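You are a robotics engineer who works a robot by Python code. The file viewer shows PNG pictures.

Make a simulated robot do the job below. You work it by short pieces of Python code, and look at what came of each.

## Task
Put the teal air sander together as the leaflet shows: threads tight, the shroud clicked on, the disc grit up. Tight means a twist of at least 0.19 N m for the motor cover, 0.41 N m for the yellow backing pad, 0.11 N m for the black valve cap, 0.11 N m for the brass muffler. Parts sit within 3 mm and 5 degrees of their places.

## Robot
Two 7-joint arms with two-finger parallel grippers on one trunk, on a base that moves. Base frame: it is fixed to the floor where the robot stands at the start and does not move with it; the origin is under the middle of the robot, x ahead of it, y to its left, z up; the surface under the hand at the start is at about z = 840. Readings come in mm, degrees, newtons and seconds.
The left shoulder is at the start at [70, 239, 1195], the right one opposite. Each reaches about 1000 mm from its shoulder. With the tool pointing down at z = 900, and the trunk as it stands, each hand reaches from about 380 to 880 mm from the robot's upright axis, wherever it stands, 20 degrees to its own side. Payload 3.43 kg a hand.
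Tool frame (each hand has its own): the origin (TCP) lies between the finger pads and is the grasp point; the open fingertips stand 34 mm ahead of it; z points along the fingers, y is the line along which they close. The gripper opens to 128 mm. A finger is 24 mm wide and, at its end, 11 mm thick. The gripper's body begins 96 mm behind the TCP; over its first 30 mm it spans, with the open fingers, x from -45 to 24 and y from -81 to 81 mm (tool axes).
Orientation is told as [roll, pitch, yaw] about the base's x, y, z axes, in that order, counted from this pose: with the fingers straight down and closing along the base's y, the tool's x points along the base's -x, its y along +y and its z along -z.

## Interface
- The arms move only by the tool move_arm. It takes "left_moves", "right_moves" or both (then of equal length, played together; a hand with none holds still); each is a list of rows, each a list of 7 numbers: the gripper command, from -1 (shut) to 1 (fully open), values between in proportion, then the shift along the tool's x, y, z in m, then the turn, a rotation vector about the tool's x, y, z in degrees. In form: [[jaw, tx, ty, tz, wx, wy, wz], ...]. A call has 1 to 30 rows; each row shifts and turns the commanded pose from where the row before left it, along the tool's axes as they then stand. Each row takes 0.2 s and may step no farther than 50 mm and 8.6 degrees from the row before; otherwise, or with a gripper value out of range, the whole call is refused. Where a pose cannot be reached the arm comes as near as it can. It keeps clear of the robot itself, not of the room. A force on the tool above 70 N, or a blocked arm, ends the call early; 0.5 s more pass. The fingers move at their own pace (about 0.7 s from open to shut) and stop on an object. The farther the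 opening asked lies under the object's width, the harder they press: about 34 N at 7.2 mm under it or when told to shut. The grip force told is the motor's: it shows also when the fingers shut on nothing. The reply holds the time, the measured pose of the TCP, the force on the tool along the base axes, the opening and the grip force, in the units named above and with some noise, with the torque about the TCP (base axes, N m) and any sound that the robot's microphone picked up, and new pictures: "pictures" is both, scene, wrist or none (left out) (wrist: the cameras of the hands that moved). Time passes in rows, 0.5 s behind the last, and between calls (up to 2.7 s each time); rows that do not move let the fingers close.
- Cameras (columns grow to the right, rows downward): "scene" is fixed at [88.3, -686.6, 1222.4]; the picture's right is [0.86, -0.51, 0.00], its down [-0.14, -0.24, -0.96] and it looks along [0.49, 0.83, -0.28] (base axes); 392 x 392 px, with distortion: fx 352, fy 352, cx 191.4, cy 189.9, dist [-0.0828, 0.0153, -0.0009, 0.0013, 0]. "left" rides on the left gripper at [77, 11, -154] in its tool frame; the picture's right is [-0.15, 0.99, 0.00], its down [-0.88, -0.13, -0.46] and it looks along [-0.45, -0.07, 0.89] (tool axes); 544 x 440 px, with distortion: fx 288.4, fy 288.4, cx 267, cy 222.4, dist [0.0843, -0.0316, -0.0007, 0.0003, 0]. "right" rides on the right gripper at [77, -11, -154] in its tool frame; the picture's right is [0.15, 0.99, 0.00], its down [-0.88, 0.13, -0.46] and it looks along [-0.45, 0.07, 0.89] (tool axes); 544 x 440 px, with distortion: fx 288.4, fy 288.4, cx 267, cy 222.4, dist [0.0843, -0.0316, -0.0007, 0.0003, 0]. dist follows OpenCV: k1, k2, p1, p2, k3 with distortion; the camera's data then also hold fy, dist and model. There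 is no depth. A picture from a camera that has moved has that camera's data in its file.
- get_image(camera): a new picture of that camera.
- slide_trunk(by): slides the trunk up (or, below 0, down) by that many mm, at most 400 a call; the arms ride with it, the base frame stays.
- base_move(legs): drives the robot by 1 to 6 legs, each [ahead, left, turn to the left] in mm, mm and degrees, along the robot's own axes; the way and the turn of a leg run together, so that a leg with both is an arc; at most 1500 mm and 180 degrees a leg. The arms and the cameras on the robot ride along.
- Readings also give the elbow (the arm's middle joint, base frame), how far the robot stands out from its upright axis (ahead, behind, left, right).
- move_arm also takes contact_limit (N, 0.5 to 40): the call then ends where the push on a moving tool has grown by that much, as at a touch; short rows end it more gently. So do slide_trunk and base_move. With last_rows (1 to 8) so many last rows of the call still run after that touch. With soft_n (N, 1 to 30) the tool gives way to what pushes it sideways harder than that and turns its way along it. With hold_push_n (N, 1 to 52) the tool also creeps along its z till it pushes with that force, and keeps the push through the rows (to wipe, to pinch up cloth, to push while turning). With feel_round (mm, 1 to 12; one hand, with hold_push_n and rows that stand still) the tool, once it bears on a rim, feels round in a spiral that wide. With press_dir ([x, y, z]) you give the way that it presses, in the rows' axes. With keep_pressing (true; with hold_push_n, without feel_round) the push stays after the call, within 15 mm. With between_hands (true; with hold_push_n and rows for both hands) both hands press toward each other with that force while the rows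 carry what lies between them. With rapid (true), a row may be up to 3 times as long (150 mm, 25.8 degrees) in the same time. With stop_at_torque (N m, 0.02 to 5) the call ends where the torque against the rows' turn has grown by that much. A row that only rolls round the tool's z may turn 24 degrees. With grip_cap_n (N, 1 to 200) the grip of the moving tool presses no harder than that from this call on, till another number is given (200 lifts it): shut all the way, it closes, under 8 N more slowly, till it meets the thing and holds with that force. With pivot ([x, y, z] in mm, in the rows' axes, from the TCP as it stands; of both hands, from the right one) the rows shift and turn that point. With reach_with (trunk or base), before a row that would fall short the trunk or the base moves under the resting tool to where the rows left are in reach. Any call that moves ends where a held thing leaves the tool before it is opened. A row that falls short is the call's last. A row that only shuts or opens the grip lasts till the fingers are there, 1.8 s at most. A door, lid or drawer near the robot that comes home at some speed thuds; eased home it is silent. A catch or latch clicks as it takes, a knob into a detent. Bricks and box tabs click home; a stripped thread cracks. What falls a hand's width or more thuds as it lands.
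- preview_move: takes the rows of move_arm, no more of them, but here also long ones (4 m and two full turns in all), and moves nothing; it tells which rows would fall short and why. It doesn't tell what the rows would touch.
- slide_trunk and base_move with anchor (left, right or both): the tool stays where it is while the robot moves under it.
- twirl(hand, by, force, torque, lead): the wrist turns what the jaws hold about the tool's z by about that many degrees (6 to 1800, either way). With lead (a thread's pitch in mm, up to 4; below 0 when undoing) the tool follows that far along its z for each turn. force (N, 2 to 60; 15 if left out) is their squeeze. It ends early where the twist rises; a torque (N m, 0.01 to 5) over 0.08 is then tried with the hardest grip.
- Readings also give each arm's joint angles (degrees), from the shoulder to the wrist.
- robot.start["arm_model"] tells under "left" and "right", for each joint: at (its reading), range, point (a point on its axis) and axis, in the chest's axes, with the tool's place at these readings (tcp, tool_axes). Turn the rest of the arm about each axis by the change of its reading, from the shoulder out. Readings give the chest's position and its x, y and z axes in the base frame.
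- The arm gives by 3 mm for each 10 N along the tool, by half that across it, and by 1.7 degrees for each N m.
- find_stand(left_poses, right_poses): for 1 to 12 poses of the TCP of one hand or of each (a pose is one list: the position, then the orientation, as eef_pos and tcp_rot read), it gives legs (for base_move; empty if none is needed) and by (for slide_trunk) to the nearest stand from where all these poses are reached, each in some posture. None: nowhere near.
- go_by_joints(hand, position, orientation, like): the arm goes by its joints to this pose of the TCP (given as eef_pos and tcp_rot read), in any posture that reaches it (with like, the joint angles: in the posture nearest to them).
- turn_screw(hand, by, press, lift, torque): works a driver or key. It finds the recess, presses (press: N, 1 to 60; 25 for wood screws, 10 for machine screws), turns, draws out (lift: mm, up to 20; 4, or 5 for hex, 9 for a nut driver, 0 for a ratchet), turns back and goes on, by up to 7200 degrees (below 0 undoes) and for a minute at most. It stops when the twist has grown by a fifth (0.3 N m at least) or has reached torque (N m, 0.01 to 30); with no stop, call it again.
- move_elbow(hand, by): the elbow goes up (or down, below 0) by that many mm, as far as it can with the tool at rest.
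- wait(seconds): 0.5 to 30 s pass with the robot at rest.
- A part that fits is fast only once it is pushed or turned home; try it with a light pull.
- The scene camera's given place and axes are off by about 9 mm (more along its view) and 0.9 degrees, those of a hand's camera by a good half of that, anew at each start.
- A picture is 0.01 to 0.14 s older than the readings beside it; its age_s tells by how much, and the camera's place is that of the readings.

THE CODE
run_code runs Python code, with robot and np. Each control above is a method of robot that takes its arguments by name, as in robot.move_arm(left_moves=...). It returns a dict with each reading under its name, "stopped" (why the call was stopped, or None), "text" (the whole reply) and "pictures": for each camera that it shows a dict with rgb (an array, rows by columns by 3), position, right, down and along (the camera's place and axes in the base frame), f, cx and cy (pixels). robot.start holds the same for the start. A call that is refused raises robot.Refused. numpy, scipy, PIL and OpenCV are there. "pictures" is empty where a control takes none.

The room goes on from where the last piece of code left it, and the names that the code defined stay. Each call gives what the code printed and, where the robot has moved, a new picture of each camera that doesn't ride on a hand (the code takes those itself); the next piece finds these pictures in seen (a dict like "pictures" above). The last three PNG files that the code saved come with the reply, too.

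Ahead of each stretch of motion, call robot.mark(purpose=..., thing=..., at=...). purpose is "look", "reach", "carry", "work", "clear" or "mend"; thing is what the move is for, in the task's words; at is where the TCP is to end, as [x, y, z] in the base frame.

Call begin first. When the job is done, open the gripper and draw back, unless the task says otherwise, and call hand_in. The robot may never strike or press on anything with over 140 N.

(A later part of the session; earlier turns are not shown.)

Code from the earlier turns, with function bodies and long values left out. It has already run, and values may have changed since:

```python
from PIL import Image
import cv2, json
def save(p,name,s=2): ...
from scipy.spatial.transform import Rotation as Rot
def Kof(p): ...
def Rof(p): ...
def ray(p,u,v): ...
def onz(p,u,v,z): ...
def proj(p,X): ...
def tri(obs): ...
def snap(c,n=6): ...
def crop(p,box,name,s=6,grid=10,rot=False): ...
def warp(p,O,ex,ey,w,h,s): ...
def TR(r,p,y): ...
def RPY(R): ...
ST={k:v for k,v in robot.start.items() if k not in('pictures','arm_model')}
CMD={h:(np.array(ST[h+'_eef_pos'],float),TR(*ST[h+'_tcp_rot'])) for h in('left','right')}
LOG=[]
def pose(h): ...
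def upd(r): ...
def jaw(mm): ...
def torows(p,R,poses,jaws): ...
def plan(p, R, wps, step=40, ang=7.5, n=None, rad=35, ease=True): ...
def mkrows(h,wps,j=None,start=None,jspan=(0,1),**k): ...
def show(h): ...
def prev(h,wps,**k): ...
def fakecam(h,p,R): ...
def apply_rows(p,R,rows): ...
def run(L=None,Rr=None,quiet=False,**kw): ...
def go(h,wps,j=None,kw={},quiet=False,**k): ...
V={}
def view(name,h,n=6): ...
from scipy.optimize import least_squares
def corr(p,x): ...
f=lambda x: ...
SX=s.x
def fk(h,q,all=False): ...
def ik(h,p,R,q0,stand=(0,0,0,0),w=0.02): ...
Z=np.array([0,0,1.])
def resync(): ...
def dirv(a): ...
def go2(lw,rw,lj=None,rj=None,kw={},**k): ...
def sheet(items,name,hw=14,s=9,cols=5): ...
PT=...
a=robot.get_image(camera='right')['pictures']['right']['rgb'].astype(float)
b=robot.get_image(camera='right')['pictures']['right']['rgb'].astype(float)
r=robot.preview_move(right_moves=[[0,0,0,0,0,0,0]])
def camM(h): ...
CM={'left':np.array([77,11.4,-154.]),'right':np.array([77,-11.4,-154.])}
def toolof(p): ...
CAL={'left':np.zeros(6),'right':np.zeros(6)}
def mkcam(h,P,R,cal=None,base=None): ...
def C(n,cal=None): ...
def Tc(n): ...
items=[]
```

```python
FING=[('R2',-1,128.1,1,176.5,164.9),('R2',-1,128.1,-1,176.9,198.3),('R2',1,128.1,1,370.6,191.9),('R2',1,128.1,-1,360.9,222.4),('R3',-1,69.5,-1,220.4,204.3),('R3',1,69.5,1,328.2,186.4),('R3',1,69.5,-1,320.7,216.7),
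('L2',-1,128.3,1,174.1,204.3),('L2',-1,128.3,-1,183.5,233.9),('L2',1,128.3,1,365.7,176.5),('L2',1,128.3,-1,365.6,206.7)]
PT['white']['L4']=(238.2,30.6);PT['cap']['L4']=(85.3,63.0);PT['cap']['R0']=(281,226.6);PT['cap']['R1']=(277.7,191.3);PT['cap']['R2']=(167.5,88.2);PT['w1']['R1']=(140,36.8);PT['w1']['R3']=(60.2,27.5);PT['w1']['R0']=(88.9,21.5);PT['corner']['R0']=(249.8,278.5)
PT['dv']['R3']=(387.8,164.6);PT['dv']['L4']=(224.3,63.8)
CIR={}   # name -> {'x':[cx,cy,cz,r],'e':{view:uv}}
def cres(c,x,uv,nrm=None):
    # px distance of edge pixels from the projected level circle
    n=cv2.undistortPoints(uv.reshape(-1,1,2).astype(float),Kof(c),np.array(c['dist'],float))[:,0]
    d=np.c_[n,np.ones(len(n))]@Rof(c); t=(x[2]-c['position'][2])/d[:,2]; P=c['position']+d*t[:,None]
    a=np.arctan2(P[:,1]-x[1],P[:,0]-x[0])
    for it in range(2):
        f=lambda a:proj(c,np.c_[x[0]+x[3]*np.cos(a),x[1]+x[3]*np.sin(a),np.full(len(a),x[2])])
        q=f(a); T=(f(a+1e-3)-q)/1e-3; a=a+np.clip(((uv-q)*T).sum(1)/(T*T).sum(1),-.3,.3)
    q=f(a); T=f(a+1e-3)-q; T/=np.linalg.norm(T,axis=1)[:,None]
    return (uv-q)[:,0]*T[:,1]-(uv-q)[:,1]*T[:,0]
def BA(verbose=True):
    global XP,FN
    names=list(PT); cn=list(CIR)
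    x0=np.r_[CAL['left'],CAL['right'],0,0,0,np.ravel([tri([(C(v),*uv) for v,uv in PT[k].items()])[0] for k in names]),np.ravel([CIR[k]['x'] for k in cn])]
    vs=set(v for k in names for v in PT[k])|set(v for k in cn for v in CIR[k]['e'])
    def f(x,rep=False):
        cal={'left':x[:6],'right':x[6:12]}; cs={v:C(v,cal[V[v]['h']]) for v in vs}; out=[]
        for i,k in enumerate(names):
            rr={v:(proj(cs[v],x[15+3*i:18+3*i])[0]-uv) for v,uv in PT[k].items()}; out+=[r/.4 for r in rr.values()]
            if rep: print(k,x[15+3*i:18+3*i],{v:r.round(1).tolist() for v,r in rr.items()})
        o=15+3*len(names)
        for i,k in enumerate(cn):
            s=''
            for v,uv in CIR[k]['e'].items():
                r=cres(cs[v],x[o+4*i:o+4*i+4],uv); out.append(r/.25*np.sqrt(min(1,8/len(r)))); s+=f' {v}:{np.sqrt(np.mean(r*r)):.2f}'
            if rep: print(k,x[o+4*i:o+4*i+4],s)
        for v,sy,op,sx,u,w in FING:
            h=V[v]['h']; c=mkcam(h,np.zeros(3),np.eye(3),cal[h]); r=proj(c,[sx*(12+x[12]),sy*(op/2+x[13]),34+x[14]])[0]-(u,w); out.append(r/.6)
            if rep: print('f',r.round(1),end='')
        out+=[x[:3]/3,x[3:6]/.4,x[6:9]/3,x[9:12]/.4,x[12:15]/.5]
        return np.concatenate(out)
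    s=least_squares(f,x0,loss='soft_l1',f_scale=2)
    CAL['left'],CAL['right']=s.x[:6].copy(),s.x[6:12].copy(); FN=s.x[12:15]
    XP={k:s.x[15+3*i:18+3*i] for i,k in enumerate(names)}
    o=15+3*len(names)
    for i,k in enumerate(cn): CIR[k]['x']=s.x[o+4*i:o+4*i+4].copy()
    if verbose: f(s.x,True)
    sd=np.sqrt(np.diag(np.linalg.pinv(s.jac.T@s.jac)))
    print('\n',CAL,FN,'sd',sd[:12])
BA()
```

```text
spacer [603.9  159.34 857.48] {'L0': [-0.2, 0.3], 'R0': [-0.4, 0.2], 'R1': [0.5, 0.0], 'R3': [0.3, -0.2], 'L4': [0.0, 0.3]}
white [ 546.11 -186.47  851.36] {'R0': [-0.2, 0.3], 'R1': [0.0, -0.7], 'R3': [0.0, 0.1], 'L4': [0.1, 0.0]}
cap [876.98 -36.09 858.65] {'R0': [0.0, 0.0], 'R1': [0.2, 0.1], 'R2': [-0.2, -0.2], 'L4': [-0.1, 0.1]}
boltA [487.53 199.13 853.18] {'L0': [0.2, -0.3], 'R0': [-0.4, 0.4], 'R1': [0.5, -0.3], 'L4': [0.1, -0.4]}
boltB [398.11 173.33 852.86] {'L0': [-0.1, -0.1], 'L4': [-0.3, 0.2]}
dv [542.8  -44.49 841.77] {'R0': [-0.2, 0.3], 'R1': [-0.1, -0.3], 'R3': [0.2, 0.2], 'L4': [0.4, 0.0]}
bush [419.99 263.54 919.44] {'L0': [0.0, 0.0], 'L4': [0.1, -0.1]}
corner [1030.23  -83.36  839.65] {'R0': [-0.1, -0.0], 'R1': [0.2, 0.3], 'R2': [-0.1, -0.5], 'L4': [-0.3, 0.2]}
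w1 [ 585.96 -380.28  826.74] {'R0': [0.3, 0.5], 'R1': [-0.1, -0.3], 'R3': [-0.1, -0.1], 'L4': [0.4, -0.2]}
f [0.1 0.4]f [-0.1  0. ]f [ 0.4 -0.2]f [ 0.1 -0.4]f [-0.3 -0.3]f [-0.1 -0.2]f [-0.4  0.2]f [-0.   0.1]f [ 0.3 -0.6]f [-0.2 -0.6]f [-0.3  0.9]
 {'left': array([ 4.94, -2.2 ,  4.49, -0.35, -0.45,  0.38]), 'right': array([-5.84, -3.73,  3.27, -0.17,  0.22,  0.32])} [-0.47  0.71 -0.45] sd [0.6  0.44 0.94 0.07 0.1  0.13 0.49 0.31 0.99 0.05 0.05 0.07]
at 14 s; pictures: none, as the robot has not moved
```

```python
from scipy.ndimage import map_coordinates, gaussian_filter
def circ(x,a): return np.c_[x[0]+x[3]*np.cos(a),x[1]+x[3]*np.sin(a),np.full(len(a),x[2])]
def edges(vn,x,w=2.,pol=0,arc=None,n=48,ch=None,minq=.35):
    c=C(vn); img=gaussian_filter(c['rgb'].astype(float),(.5,.5,0))
    away=np.degrees(np.arctan2(x[1]-c['position'][1],x[0]-c['position'][0]))
    if arc is None: a=np.arange(n)*360/n
    elif arc=='far': a=away+np.linspace(-85,85,n//2)
    elif arc=='near': a=away+180+np.linspace(-85,85,n//2)
    else: a=np.concatenate([np.arange(a0,a1+.01,360/n) for a0,a1 in arc])
    a=np.radians(a); q=proj(c,circ(x,a)); T=proj(c,circ(x,a+1e-3))-q; N=np.c_[T[:,1],-T[:,0]]; N/=np.linalg.norm(N,axis=1)[:,None]
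    N*=np.sign((N*(q-proj(c,x[:3]))).sum(1))[:,None]
    ts=np.arange(-w-.5,w+.51,.1); S=q[:,None]+ts[None,:,None]*N[:,None]
    I=np.stack([map_coordinates(img[...,k],[S[...,1],S[...,0]],order=3,mode='nearest') for k in range(3)],-1)
    G=I[:,10:]-I[:,:-10]; tt=ts[5:-5]
    g=G@np.array(ch,float) if ch is not None else (np.linalg.norm(G,axis=2) if pol==0 else pol*G.mean(2))
    i=g.argmax(1); m=g.max(1); ok=(i>0)&(i<len(tt)-1)&(m>minq*np.median(m))&(q[:,0]>2)&(q[:,0]<541)&(q[:,1]>2)&(q[:,1]<437)
    return (q+tt[i][:,None]*N)[ok]
def fitc(x,specs,z=None,r=None,w=2.5,it=3,name=None,quiet=False):
    x=np.array(x,float)
    if z is not None: x[2]=z
    if r is not None: x[3]=r
    free=[0,1]+([2] if z is None else [])+([3] if r is None else [])
    for k in range(it):
        E={v:edges(v,x,w=w if k==0 else max(1.2,w/(k+1)),**s) for v,s in specs.items()}; cs={v:C(v) for v in E}
        def f(y):
            xx=x.copy(); xx[free]=y; return np.concatenate([cres(cs[v],xx,E[v]) for v in E if len(E[v])])
        s=least_squares(f,x[free],loss='cauchy',f_scale=.3); x[free]=s.x
    if not quiet: print(name or '',x,'rms',{v:(len(E[v]),round(float(np.median(np.abs(cres(cs[v],x,E[v])))),2)) for v in E if len(E[v])})
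    if name: CIR[name]={'x':x.copy(),'e':{v:E[v][np.abs(cres(cs[v],x,E[v]))<.8] for v in E if len(E[v])}}
    fitc.E=E
    return x
def over(vn,center,hw,name=None,circles=(),pts=(),lines=(),s=None,px=()):
    c=C(vn); u,v=proj(c,center)[0] if len(center)==3 else center; s=s or max(2,int(600/(2*hw+1)))
    x0=int(round(u))-hw; y0=int(round(v))-hw; B=300
    img=cv2.copyMakeBorder(c['rgb'],B,B,B,B,cv2.BORDER_CONSTANT)[y0+B:y0+B+2*hw+1,x0+B:x0+B+2*hw+1]
    t=np.ascontiguousarray(cv2.resize(img,None,fx=s,fy=s,interpolation=cv2.INTER_CUBIC)); tf=lambda uv:((np.array(uv)-(x0,y0)+.5)*s)
    for x in circles:
        for q in tf(proj(c,circ(x,np.linspace(0,2*np.pi,48,endpoint=False)))): cv2.circle(t,tuple(np.round(q).astype(int).tolist()),1,(0,255,0),-1)
    for X in pts: cv2.drawMarker(t,tuple(np.round(tf(proj(c,X)[0])).astype(int).tolist()),(255,0,255),cv2.MARKER_CROSS,9,1)
    for q in px: cv2.circle(t,tuple(np.round(tf(q)).astype(int).tolist()),1,(255,0,0),-1)
    for l in lines: cv2.polylines(t,[np.round(tf(proj(c,l))).astype(np.int32)],False,(0,255,255),1)
    g=5 if hw<25 else 10 if hw<70 else 20
    for k in range(2*hw+1):
        if (x0+k)%g==0: X=int((k+.5)*s); cv2.line(t,(X,0),(X,6),(255,255,0),1); cv2.putText(t,str(x0+k),(X-11,17),0,.35,(255,255,0),1)
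        if (y0+k)%g==0: Y=int((k+.5)*s); cv2.line(t,(0,Y),(6,Y),(255,255,0),1); cv2.putText(t,str(y0+k),(8,Y+4),0,.35,(255,255,0),1)
    cv2.putText(t,vn,(t.shape[1]-60,t.shape[0]-8),0,.5,(255,255,0),1)
    if name: Image.fromarray(t).save(name)
    return t
def tile(ts,name,cols=2):
    H=max(t.shape[0] for t in ts);Wd=max(t.shape[1] for t in ts); ts=[cv2.copyMakeBorder(t,0,H-t.shape[0],0,Wd-t.shape[1],cv2.BORDER_CONSTANT) for t in ts]
    while len(ts)%cols: ts.append(ts[0]*0)
    Image.fromarray(np.vstack([np.hstack(ts[i:i+cols]) for i in range(0,len(ts),cols)])).save(name)
xw=fitc([*XP['white'],6.3],{'R3':dict(pol=-1)},z=851.4)
print('spring',tri([(C('R3'),333.5,122.3),(C('L4'),236.6,38.7),(C('R0'),259.7,8.5)]))
xb=fitc([*XP['bush'],10],{'L0':dict(ch=[-1,-1,0]),'L4':dict(ch=[-1,-1,0],arc='far')},z=919.4,w=1.5)
xbi=fitc([*XP['bush'],7.5],{'L0':dict(ch=[1,1,0]),'L4':dict(ch=[1,1,0])},w=1.5)
tile([over('R3',xw[:3],15,circles=[xw]),over('L4',xw[:3],15,circles=[xw]),over('L0',xb[:3],20,circles=[xb,xbi]),over('L4',xb[:3],20,circles=[xb,xbi])],'a.png')
```

```text
[ 546.23 -186.39  851.4     5.95] rms {'R3': (48, 0.1)}
spring (array([ 533.41, -124.64,  857.34]), [np.float64(0.3), np.float64(0.7), np.float64(0.7)])
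 [419.79 263.92 919.4    9.42] rms {'L0': (41, 0.1), 'L4': (19, 0.2)}
code19:14: RuntimeWarning: invalid value encountered in divide
  q=f(a); T=(f(a+1e-3)-q)/1e-3; a=a+np.clip(((uv-q)*T).sum(1)/(T*T).sum(1),-.3,.3)
 [420.24 264.86 919.71   6.68] rms {'L0': (44, 0.15), 'L4': (42, 0.36)}
at 14 s; pictures: a.png
```

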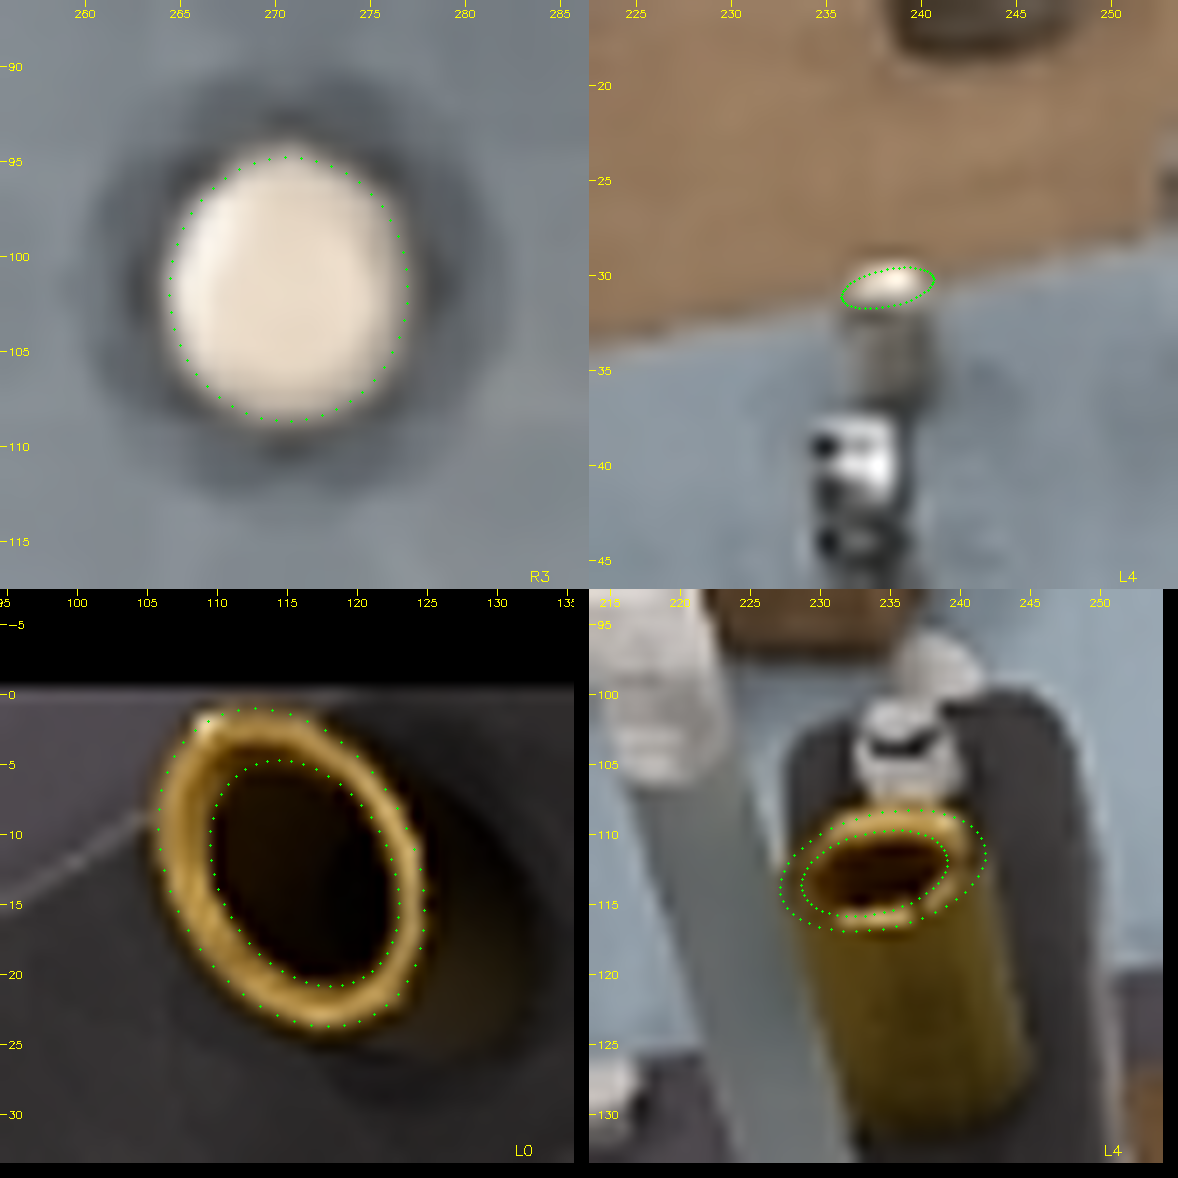

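```python
def tnow(h):
    p=robot.get_image(camera=h)['pictures'][h]; p['h']=h; return toolof(p)
def rel(h,wps):
    # targets are true poses: add the present offset between commanded and true pose
    P,R=tnow(h); p,Q=CMD[h]; M=Q@R.T
    return [(np.array(w[0],float)+p-P,M@w[1]) for w in wps]
def to(h,*wps,j=None,kw={},**k):
    w=rel(h,wps); r=go(h,w,j,kw,**k); P,R=tnow(h); print('   true',P,RPY(R),'miss',P-wps[-1][0]); return r
for h in('left','right'): P,R=tnow(h); print(P,RPY(R),CMD[h][0],RPY(CMD[h][1]))
robot.mark(purpose='reach',thing='white valve',at=[546.2,-186.4,879])
r=to('right',([546.2,-186.4,905],TR(0,0,35)),j=jaw(30),step=30)
view('R4','right'); 
xw2=fitc(xw,{'R4':dict(pol=-1),'R3':dict(pol=-1)})
P,R=V['R4']['T']
tile([over('R4',xw[:3],60,circles=[xw],pts=[P+R@[0,0,34],P+R@[0,15,34],P+R@[0,-15,34]])],'a.png',1); save(V['R4'],'b.png')
```

```text
[323.67 483.69 979.65] [ -0.25  65.95 104.8 ] [322.03 482.31 979.86] [ -0.  66. 105.]
[ 589.42 -163.12  999.73] [ 0.12 -0.08 20.05] [ 590. -165. 1000.] [ 0.  0. 20.]
right pos [ 546.4 -187.8  907. ] rot [ 0.   0.5 34.8] F [0.5, -0.3, -0.1] T [-0.06, 0.03, 0.01] open 29.6 grip 0.1 q [65.9, 74.2, -114.8, 133.2, -131.2, 62.6, -128.8] stop None
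   err [-0.38  0.48  1.73]
    ["right joints allow a turn about the tool's z of: [310.0, -50.0]"]
   true [ 544.83 -188.41  906.2 ] [-0.04  0.37 34.74] miss [-1.37 -2.01  1.2 ]
 [ 546.66 -186.13  845.23    6.06] rms {'R4': (23, 0.38), 'R3': (48, 0.1)}
at 15 s; pictures: scene, a.png, b.png
```

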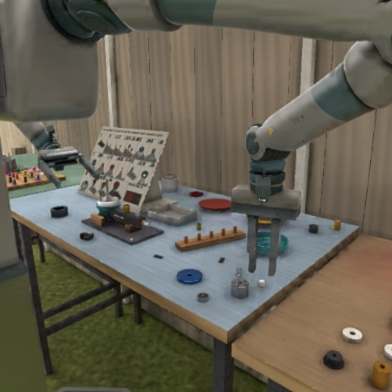

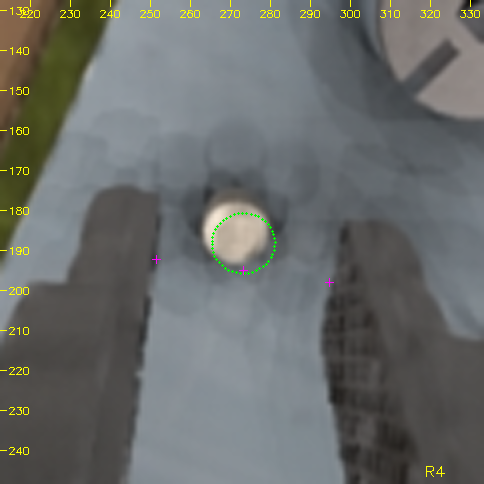

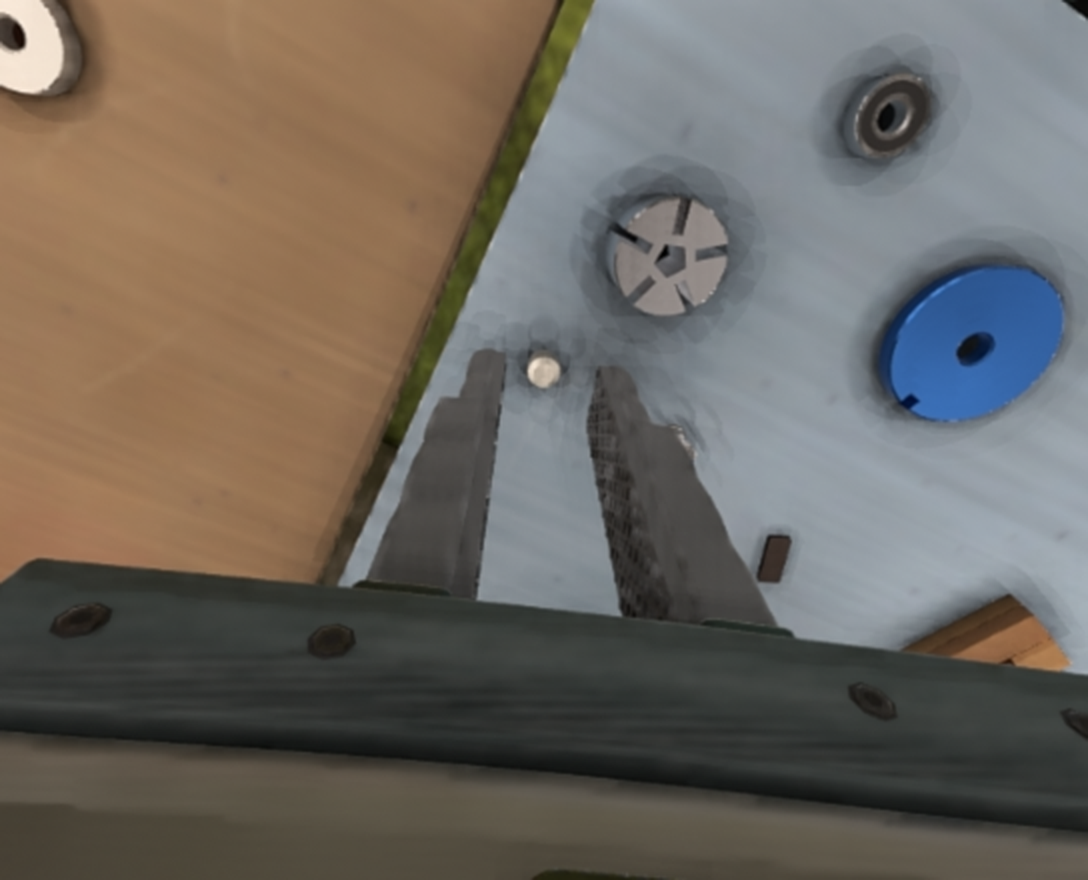

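```python
view('R4b','right'); print(toolof(V['R4b'])[0],RPY(toolof(V['R4b'])[1]),V['R4b']['age_s'],V['R4']['age_s']); print(tnow('left')[0],ST['left_eef_pos'],ST['clock'])
a=cv2.cvtColor(V['R4']['rgb'],cv2.COLOR_RGB2GRAY).astype(np.float32)[:160];b=cv2.cvtColor(V['R4b']['rgb'],cv2.COLOR_RGB2GRAY).astype(np.float32)[:160]
print(cv2.phaseCorrelate(a,b))
print(fitc(xw+[-1,-1,0,0],{'R4b':dict(pol=-1)},z=851.4))
print(robot.get_image(camera='right')['text'])
print(LOG[-1])
```

```text
[ 544.83 -188.41  906.2 ] [-0.04  0.37 34.74] 0.045 0.045
[323.58 483.64 979.52] [322.2, 482.9, 978.7] 15.3
((0.004997244648336618, 0.0036460095691666083), 0.9981021014352639)
 [ 545.65 -188.81  851.4     5.99] rms {'R4b': (45, 0.08)}
[ 545.65 -188.81  851.4     5.99]
taken
clock: 15.3
left_eef_pos: [322.2, 482.9, 978.7]
left_tcp_rot: [-0.3, 65.9, 104.8]
left_ft_force: [-1.0, 0.5, 0.2]
left_wrist_torque: [0.01, -0.03, 0.0]
left_opening: 128.3
left_grasp_force: 0.0
left_joint angles: [55.4, 86.3, -114.2, 113.7, 164.2, -43.3, 40.9]
left_elbow: [77.5, 770.6, 1346.8]
right_eef_pos: [546.4, -187.8, 907.0]
right_tcp_rot: [0.0, 0.5, 34.8]
right_ft_force: [0.5, -0.3, -0.1]
right_wrist_torque: [-0.06, 0.03, 0.01]
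right_opening: 29.6
right_grasp_force: 0.1
right_joint angles: [65.9, 74.2, -114.8, 133.2, -131.2, 62.6, -128.8]
right_elbow: [500.2, -472.7, 1319.1]
right joints allow a turn about the tool's z of: [310.0, -50.0]
trunk travel left (down, up): [-870.0, 70.0]
robot x, y, heading: [143.9, 94.1, 14.9]
stands out: [367.0, 299.0, 737.0, 721.0]
chest position: [147.3, 98.4, 1389.4]
chest axes: [[0.9657, 0.2596, -0.0018], [-0.2596, 0.9657, -0.0003], [0.0017, 0.0007, 1.0]]
at 15 s; pictures: none, as the robot has not moved
```

```python
V['L0']['tcp']=(np.array(robot.start['left_eef_pos']),TR(*robot.start['left_tcp_rot']));V['R0']['tcp']=(np.array(robot.start['right_eef_pos']),TR(*robot.start['right_tcp_rot']))
PT['white']['R4']=tuple(proj(C('R4'),[545.65,-188.81,851.4])[0]); PT['white']['R3']=tuple(proj(C('R3'),xw[:3])[0])
PT['dv']['R4']=(386.7,278.8)
PT['w1']['R4']=(4.5,16.8)
PT['rotor']={'R3':(305.8,33.9),'R4':(335.3,129.7),'L4':(260.5,22.2)}
PT['blue']={'R3':(445,40),'R4':(487.3,174),'L4':(275.6,50.7)}
PT['bearing']={'R4':(446,57.5),'L4':(290.8,33.3)}
sheet([(vn,*PT[k][vn],k) for k in ['dv','w1','rotor','blue','bearing'] for vn in PT[k] if vn in('R3','R4','L4')],'a.png',hw=14,s=9,cols=5)
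for mode in('cam','read'):
    for n,p in V.items():
        p['T']=toolof(p) if mode=='cam' else p['tcp']
    print(mode); BA()
```

```text
cam
spacer [604.29 158.7  856.71] {'L0': [-0.1, 0.3], 'R0': [-0.2, 0.2], 'R1': [0.9, 0.0], 'R3': [0.1, -0.3], 'L4': [0.0, 0.0]}
white [ 546.8  -187.51  848.63] {'R0': [0.1, 0.6], 'R1': [0.4, -0.5], 'R3': [-0.9, -0.9], 'L4': [-0.2, 0.1], 'R4': [0.3, 0.4]}
cap [877.96 -37.19 857.57] {'R0': [-0.2, 0.0], 'R1': [0.2, 0.2], 'R2': [0.0, -0.3], 'L4': [-0.2, 0.1]}
boltA [487.9  198.5  851.56] {'L0': [0.2, -0.3], 'R0': [-0.5, 0.5], 'R1': [0.8, -0.2], 'L4': [0.2, -0.4]}
boltB [398.13 173.2  851.29] {'L0': [-0.1, -0.1], 'L4': [-0.2, 0.2]}
dv [543.15 -45.05 839.31] {'R0': [-0.1, 0.4], 'R1': [0.3, -0.3], 'R3': [-0.7, -0.7], 'L4': [0.3, 0.3], 'R4': [0.3, 0.7]}
bush [420.18 263.63 918.38] {'L0': [-0.1, -0.0], 'L4': [-0.1, 0.1]}
corner [1031.38  -84.51  838.82] {'R0': [-0.3, -0.1], 'R1': [0.2, 0.3], 'R2': [0.1, -0.6], 'L4': [-0.4, 0.2]}
w1 [ 587.33 -383.34  824.19] {'R0': [0.0, 1.0], 'R1': [-0.2, -0.0], 'R3': [-1.7, -0.9], 'L4': [0.0, -0.7], 'R4': [0.8, 0.3]}
rotor [ 488.22 -186.26  861.06] {'R3': [-0.7, -0.6], 'R4': [0.2, 0.6], 'L4': [0.1, 0.4]}
blue [434.5  -75.8  845.02] {'R3': [-0.6, -0.6], 'R4': [0.2, 0.9], 'L4': [0.3, 0.4]}
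bearing [ 413.44 -163.63  842.98] {'R4': [-0.1, 0.1], 'L4': [0.9, -0.2]}
f [0.2 0. ]f [-0.1 -0.3]f [ 0.8 -0.2]f [ 0.4 -0.3]f [-0.1 -0.5]f [ 0.1 -0.4]f [-0.3  0.1]f [0.  0.3]f [ 0.5 -0.5]f [-0.4 -1. ]f [-0.4  0.5]
 {'left': array([ 5.1 , -1.81,  4.56, -0.32, -0.62,  0.59]), 'right': array([-6.35, -3.32,  3.47, -0.03,  0.21,  0.29])} [-0.51  0.44 -1.25] sd [0.62 0.42 0.89 0.06 0.09 0.12 0.48 0.3  0.97 0.05 0.04 0.07]
read
spacer [604.21 157.49 857.14] {'L0': [-0.4, 0.3], 'R0': [0.1, 0.0], 'R1': [0.1, 0.2], 'R3': [0.1, -0.2], 'L4': [-0.0, 0.4]}
white [ 546.7  -188.62  853.34] {'R0': [0.1, -0.1], 'R1': [-0.1, -0.3], 'R3': [-0.1, 0.2], 'L4': [-0.1, 0.1], 'R4': [0.0, -0.0]}
cap [877.92 -38.03 859.23] {'R0': [0.3, -0.0], 'R1': [0.1, 0.3], 'R2': [-0.3, -0.1], 'L4': [0.1, 0.1]}
boltA [487.55 196.84 852.52] {'L0': [0.3, -0.1], 'R0': [-0.0, -0.0], 'R1': [-0.1, -0.0], 'L4': [0.0, -0.3]}
boltB [397.36 170.56 852.71] {'L0': [-0.1, -0.1], 'L4': [-0.2, 0.2]}
dv [543.14 -46.89 842.89] {'R0': [0.2, -0.1], 'R1': [-0.3, -0.1], 'R3': [0.1, 0.3], 'L4': [0.2, 0.0], 'R4': [-0.1, -0.0]}
bush [419.47 261.48 919.08] {'L0': [0.0, 0.0], 'L4': [0.0, -0.0]}
corner [1031.75  -85.28  840.17] {'R0': [0.2, -0.1], 'R1': [0.1, 0.4], 'R2': [-0.3, -0.3], 'L4': [-0.1, 0.2]}
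w1 [ 586.63 -382.07  829.85] {'R0': [0.3, 0.1], 'R1': [-0.1, -0.0], 'R3': [0.3, 0.4], 'L4': [0.3, -0.2], 'R4': [-0.1, -0.4]}
rotor [ 488.57 -187.78  866.83] {'R3': [-0.0, 0.2], 'R4': [0.1, -0.2], 'L4': [-0.0, -0.1]}
blue [435.28 -78.38 849.66] {'R3': [0.2, 0.1], 'R4': [-0.1, -0.1], 'L4': [-0.1, -0.1]}
bearing [ 414.82 -164.7   848.01] {'R4': [-0.0, 0.0], 'L4': [0.2, -0.1]}
f [0.3 0.5]f [0. 0.]f [0.1 0. ]f [-0.2 -0.3]f [-0.6 -0.3]f [ 0. -0.]f [-0.3  0.3]f [ 0.1 -0.3]f [ 0.2 -0.9]f [-0.  -0.3]f [-0.2  1.3]
 {'left': array([ 4.65, -2.15,  2.96, -0.26, -0.17,  0.2 ]), 'right': array([-4.46, -3.29,  1.89, -0.02,  0.03,  0.34])} [-0.37  1.18 -0.32] sd [0.55 0.4  0.86 0.05 0.08 0.11 0.46 0.29 0.9  0.05 0.04 0.06]
at 15 s; pictures: a.png
```

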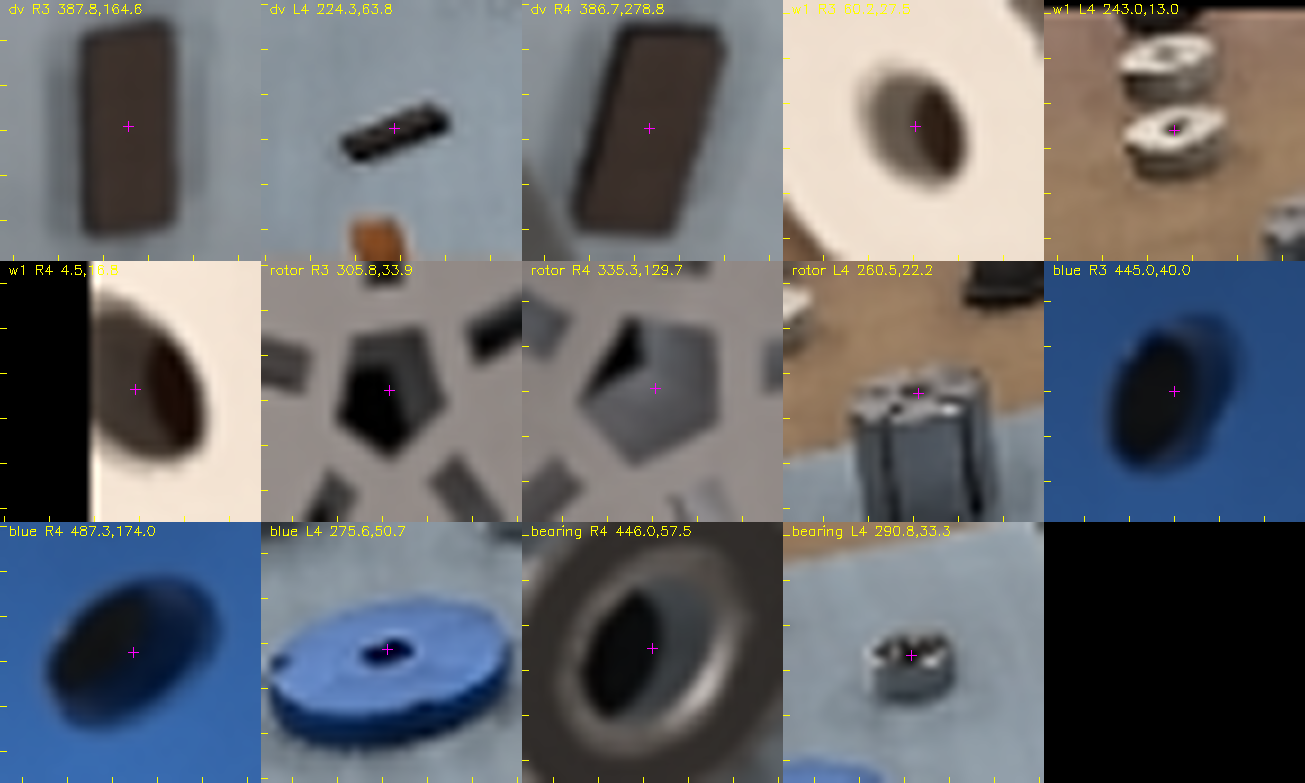

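```python
def tnow(h): return pose(h)
def view(name,h,n=6):
    p=snap(h,n); p['h']=h
    if h!='scene': p['T']=p['tcp']=pose(h); p['op']=ST[h+'_opening']
    V[name]=p; return p
del V['R4b']
def to(h,*wps,j=None,kw={},**k):
    w=rel(h,wps); r=go(h,w,j,kw,quiet=True,**k); show(h); print('   miss',pose(h)[0]-wps[-1][0]); return r
def hold(h,j,n=1,**kw):
    return run(**{'L' if h=='left' else 'Rr':[[j,0,0,0,0,0,0]]*n},**kw)
r=to('right',([546.7,-188.6,880],TR(0,0,35)),j=jaw(22),step=14)
view('R5','right')
r=hold('right',-1,grip_cap_n=14)
view('R6','right')
P,R=pose('right')
tile([over(n,XP['white'],45,circles=[[*XP['white'],6]],pts=[P+R@[0,0,34]]) for n in('R5','R6')],'a.png')
```

```text
["right joints allow a turn about the tool's z of: [310.0, -50.0]"]
right pos [ 545.8 -188.   878.2] rot [-0.2 -0.2 35.1] F [-1.1, 0.3, -0.1] T [0.0, -0.03, -0.01] open 22.1 grip 0.1 q [64.4, 72.2, -117.5, 130.2, -135.3, 59.2, -126.8] stop None
   miss [-0.9  0.6 -1.8]
right pos [ 545.7 -188.4  878.1] rot [-0.2 -0.1 35.3] F [0.1, 0.0, 0.7] T [-0.02, -0.01, -0.03] open 10.5 grip 13.7 q [64.4, 72.2, -117.5, 130.1, -135.0, 59.2, -127.0] stop None
   err [-1.38  0.68 -0.17]
    ["right joints allow a turn about the tool's z of: [310.0, -50.0]"]
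at 17 s; pictures: scene, a.png
```

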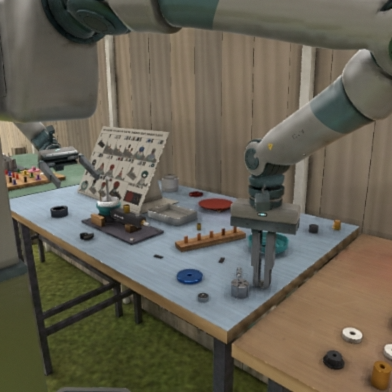

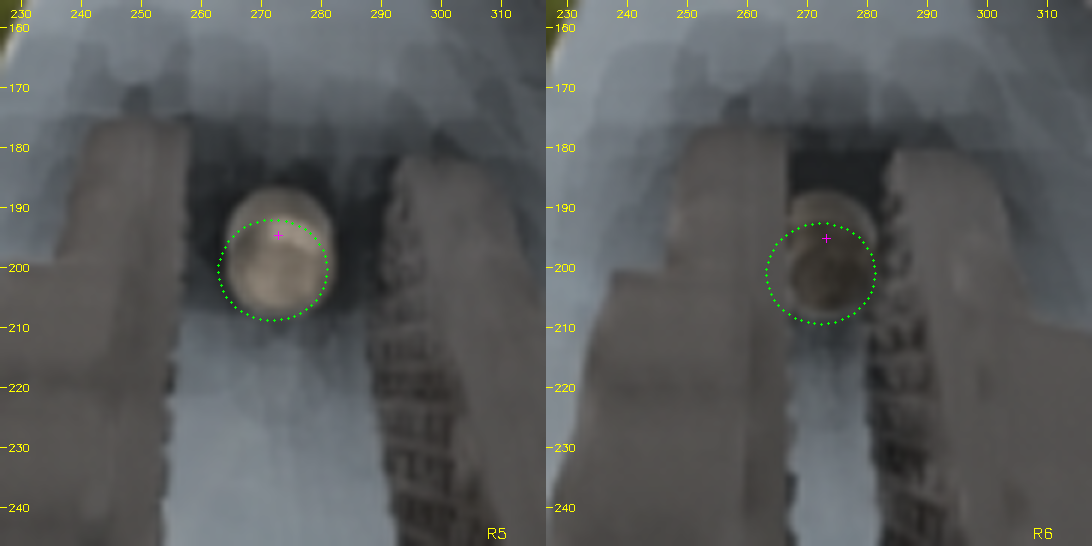

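```python
BUSH=np.array([419.5,261.6,919.1])
wps=[([550,-185,925],TR(0,0,37)),([545,20,965],TR(0,0,62)),([430,240,985],TR(0,0,96)),([419.3,260.9,968],TR(0,0,100))]
prev('right',wps,step=42)
```

```text
14 rows
every row is in reach
at 17 s; pictures: scene
```

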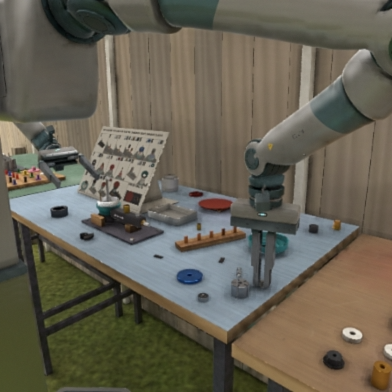

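```python
robot.mark(purpose='carry',thing='white valve',at=[419.5,261.5,954])
r=to('right',*wps,step=42)
view('R7','right'); view('L5','left')
P,R=pose('right'); bot=P+R@[-.7,0,38]
tile([over(n,BUSH+[0,0,5],hw,circles=[[*BUSH,9.4],[*bot,6]]) for n,hw in(('R7',40),('L5',30))],'a.png'); save(V['R7'],'b.png')
```

```text
["right joints allow a turn about the tool's z of: [330.0, -40.0]"]
right pos [422.1 260.3 969.3] rot [-0.3 -0.2 99.7] F [0.0, -0.4, 0.0] T [0.03, 0.03, 0.02] open 10.5 grip 13.0 q [73.7, -0.8, -108.6, 121.6, -114.1, 83.7, -138.2] stop None
   miss [ 2.8 -0.6  1.3]
at 21 s; pictures: scene, a.png, b.png
```

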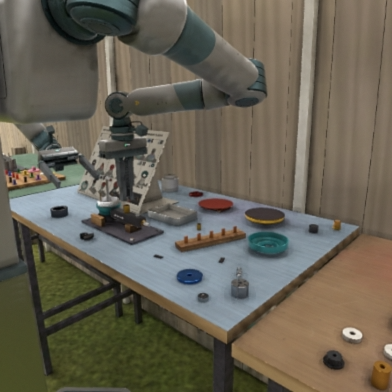

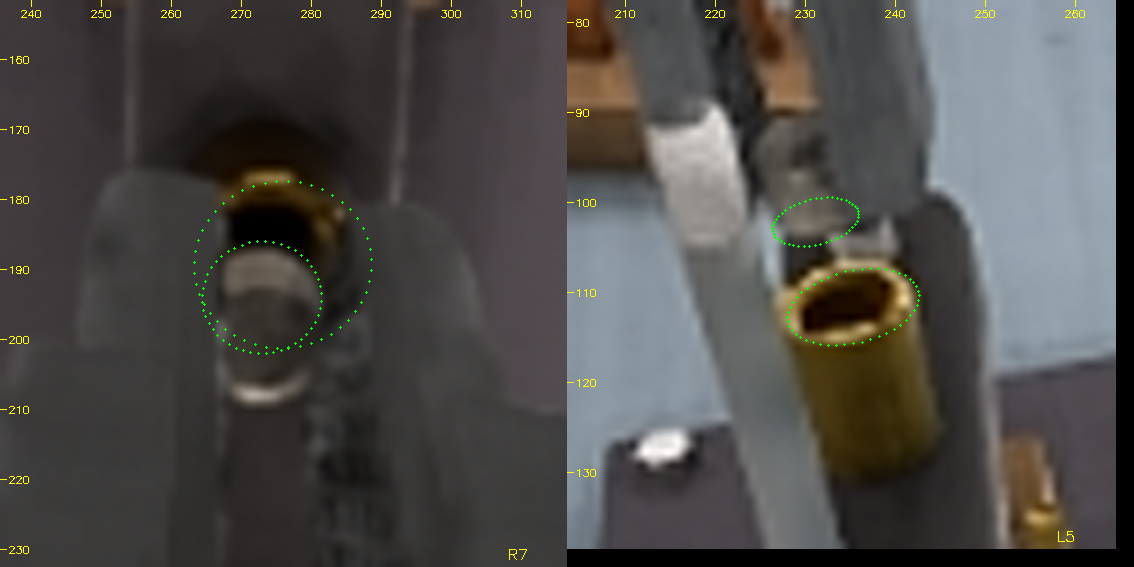

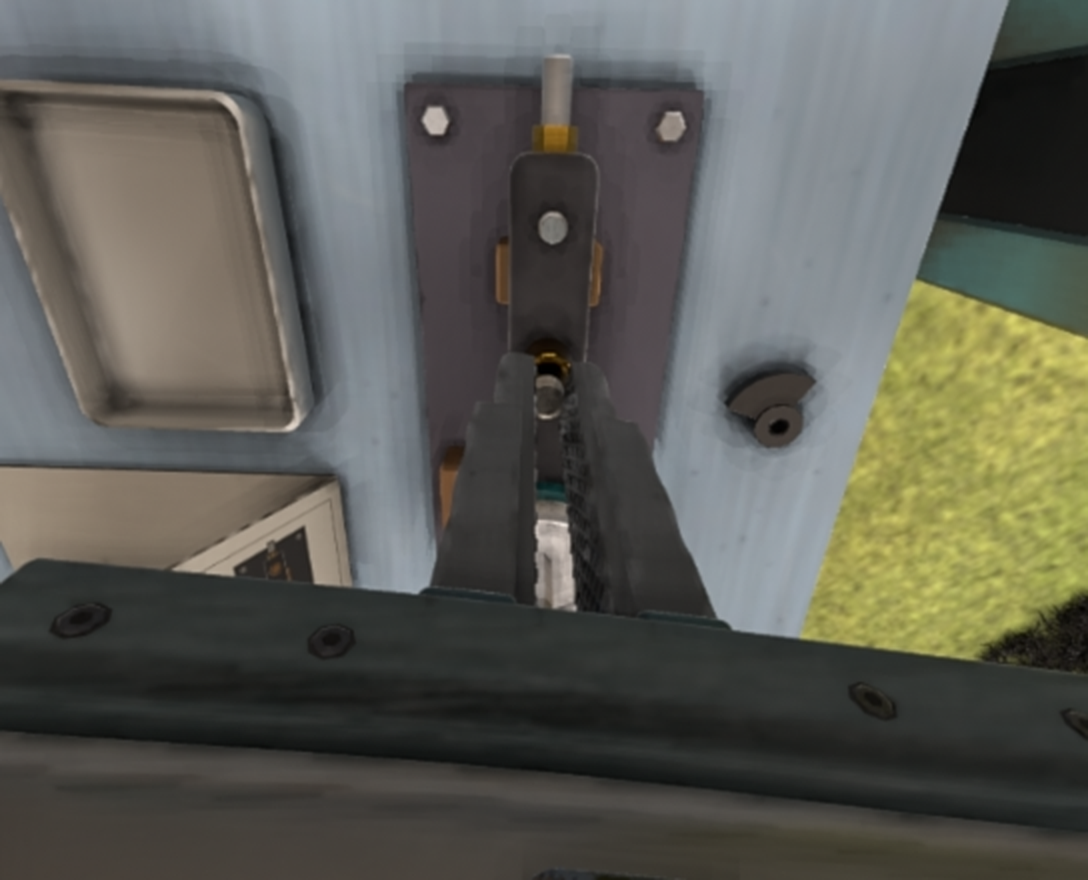

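```python
def blob(vn,u,v,hw=9,dark=False,fr=.5,ch=(1,1,1)):
    img=V[vn]['rgb'].astype(float)@np.array(ch,float); s=5; x0=int(round(u))-hw;y0=int(round(v))-hw
    t=cv2.copyMakeBorder(img,40,40,40,40,cv2.BORDER_REPLICATE)[y0+40:y0+40+2*hw+1,x0+40:x0+40+2*hw+1]
    t=cv2.resize(t,None,fx=s,fy=s,interpolation=cv2.INTER_CUBIC)*(-1 if dark else 1); c=hw*s+s//2
    hi=np.median(t[c-6:c+7,c-6:c+7]); lo=np.median(np.r_[t[0],t[-1],t[:,0],t[:,-1]])
    n,lab=cv2.connectedComponents((t>lo+fr*(hi-lo)).astype(np.uint8)); yy,xx=np.nonzero(lab==lab[c,c])
    return (x0+(xx.mean()+.5)/s-.5,y0+(yy.mean()+.5)/s-.5)
PT['boltA']['R7']=blob('R7',217.5,59.8,11);PT['boltB']['R7']=blob('R7',335.3,62.7,11)
PT['boltA']['L5']=blob('L5',214.2,127,6);PT['boltB']['L5']=blob('L5',271.3,116.8,6)
PT['stud']={'R7':(276.1,113.3),'L0':(85.6,37.9),'L4':(235.8,102.0)}
PT['cw']={'R7':(389,213.7),'L4':blob('L4',335.8,163.2,5,True),'L5':blob('L5',335.8,162,5,True)}
PT['bush']['L5']=(234.4,111.2)
sheet([(vn,*PT[k][vn],k) for k in ['boltA','boltB','stud','cw','bush'] for vn in PT[k] if vn in('R7','L5','L4','L0')],'a.png',hw=12,s=9,cols=6)
BA()
P,R=pose('right'); bot=P+R@[-.7,0,38]; BUSH=XP['bush']
tile([over(n,BUSH+[0,0,5],hw,circles=[[*BUSH,9.4],[*BUSH,6.8],[*bot,6]]) for n,hw in(('R7',25),('L5',25))],'b.png')
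```

```text
spacer [605.02 157.35 856.06] {'L0': [-0.2, 0.1], 'R0': [-0.0, -0.1], 'R1': [-0.0, 0.1], 'R3': [0.1, -0.1], 'L4': [-0.2, 0.2]}
white [ 547.31 -188.05  851.56] {'R0': [0.3, -0.2], 'R1': [-0.0, -0.3], 'R3': [-0.1, 0.2], 'L4': [-0.1, 0.1], 'R4': [-0.1, -0.0]}
cap [878.56 -37.74 857.67] {'R0': [0.4, -0.1], 'R1': [0.1, 0.3], 'R2': [-0.5, -0.1], 'L4': [0.1, 0.1]}
boltA [488.8  196.7  851.79] {'L0': [0.4, 0.1], 'R0': [-0.1, -0.0], 'R1': [-0.3, 0.0], 'L4': [-0.5, -0.6], 'R7': [0.2, 0.1], 'L5': [0.3, -0.0]}
boltB [398.58 169.92 851.35] {'L0': [-0.2, 0.1], 'L4': [-0.5, -0.0], 'R7': [0.0, 0.1], 'L5': [0.4, 0.2]}
dv [543.85 -46.42 841.32] {'R0': [0.2, -0.2], 'R1': [-0.3, -0.2], 'R3': [0.1, 0.2], 'L4': [0.2, 0.1], 'R4': [-0.2, 0.0]}
bush [420.54 261.21 917.99] {'L0': [0.0, 0.0], 'L4': [-0.4, -0.2], 'L5': [0.5, 0.1]}
corner [1032.37  -85.03  838.59] {'R0': [0.2, -0.1], 'R1': [0.1, 0.4], 'R2': [-0.4, -0.2], 'L4': [-0.0, 0.2]}
w1 [ 587.19 -381.76  827.63] {'R0': [0.4, 0.2], 'R1': [-0.1, 0.0], 'R3': [0.3, 0.4], 'L4': [0.5, -0.2], 'R4': [-0.2, -0.4]}
rotor [ 489.16 -187.15  865.07] {'R3': [0.1, 0.2], 'R4': [-0.0, -0.1], 'L4': [0.1, -0.1]}
blue [435.99 -77.79 848.1 ] {'R3': [0.3, 0.0], 'R4': [-0.2, -0.1], 'L4': [-0.1, -0.1]}
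bearing [ 415.38 -163.99  846.34] {'R4': [-0.0, 0.1], 'L4': [0.4, -0.1]}
stud [434.97 213.83 903.82] {'R7': [0.1, 0.0], 'L0': [-0.3, -0.1], 'L4': [-0.7, 0.3]}
cw [291.75 275.56 850.92] {'R7': [0.4, 0.1], 'L4': [-1.0, -0.1], 'L5': [0.2, 0.3]}
f [-0.   0.5]f [-0.2  0. ]f [ 0.3 -0.1]f [-0.1 -0.4]f [-0.4 -0.3]f [-0.3 -0.1]f [-0.6  0.2]f [ 0.2 -0.4]f [ 0.4 -1. ]f [ 0.3 -0.4]f [0.1 1.2]
 {'left': array([ 4.08, -2.08,  4.52, -0.18, -0.25,  0.22]), 'right': array([-5.26, -3.1 ,  3.62, -0.04,  0.03,  0.38])} [-0.5   0.61 -0.53] sd [0.5  0.37 0.61 0.05 0.07 0.09 0.33 0.26 0.57 0.05 0.04 0.06]
at 21 s; pictures: a.png, b.png
```

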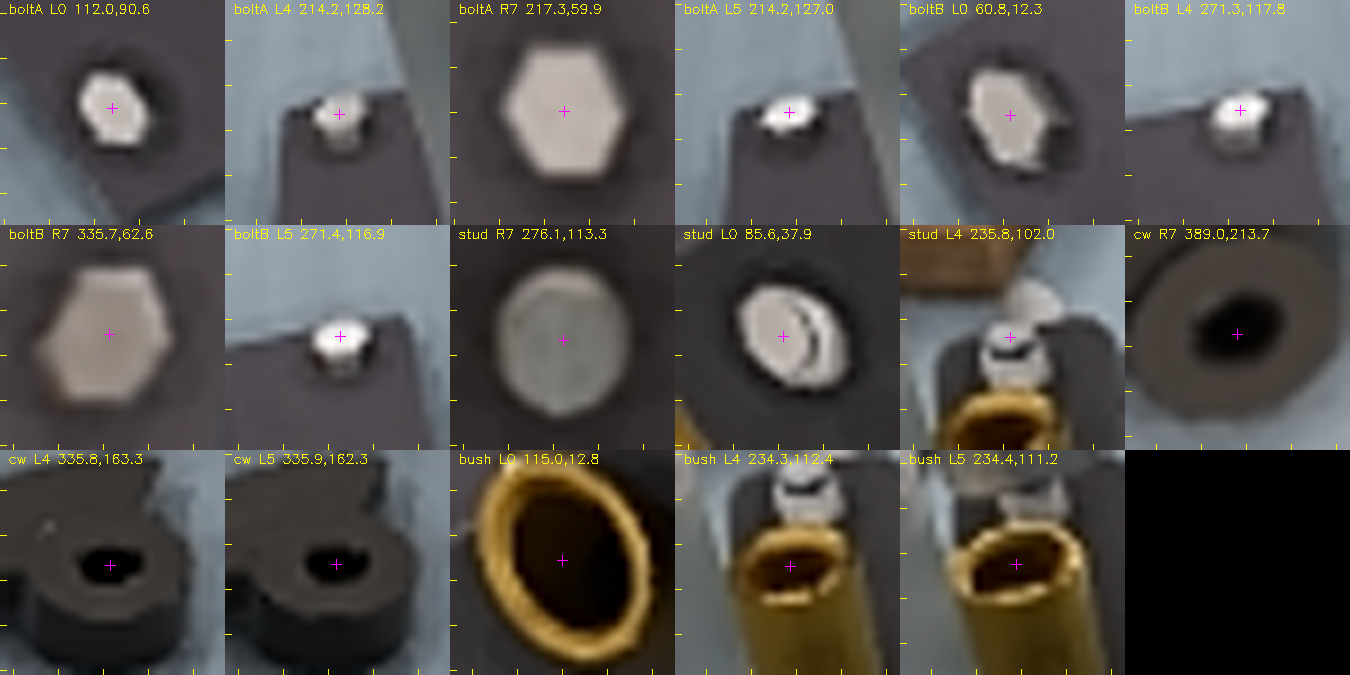

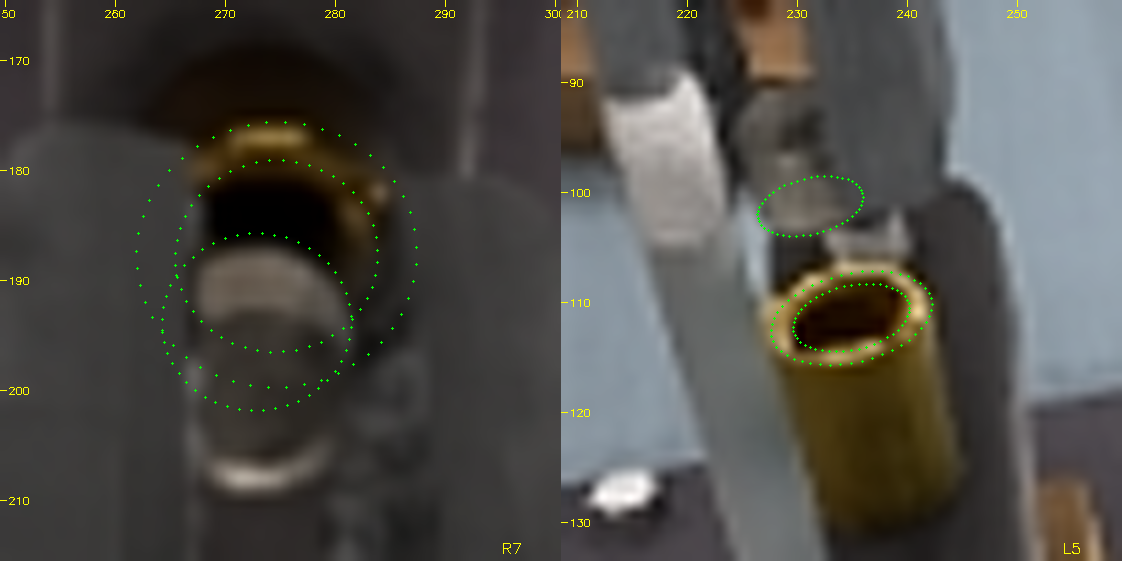

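```python
r=to('right',([420.8,259.7,960],TR(0,0,100)),step=5)
print(CMD['right'][0])
view('R8','right'); view('L6','left')
P,R=pose('right'); bot=P+R@[-1.5,0,38.5]
tile([over(n,BUSH+[0,0,5],hw,circles=[[*BUSH,9.4],[*bot,6]]) for n,hw in(('R8',25),('L6',25))],'a.png')
```

```text
["right joints allow a turn about the tool's z of: [330.0, -40.0]"]
right pos [419.3 261.  959.7] rot [  0.2   0.3 100.1] F [1.0, 0.6, -0.5] T [0.0, 0.0, 0.01] open 10.5 grip 13.4 q [73.0, -0.9, -109.5, 120.5, -114.5, 83.0, -139.2] stop None
   miss [-1.5  1.3 -0.3]
[419.38 259.62 958.87]
at 23 s; pictures: scene, a.png
```

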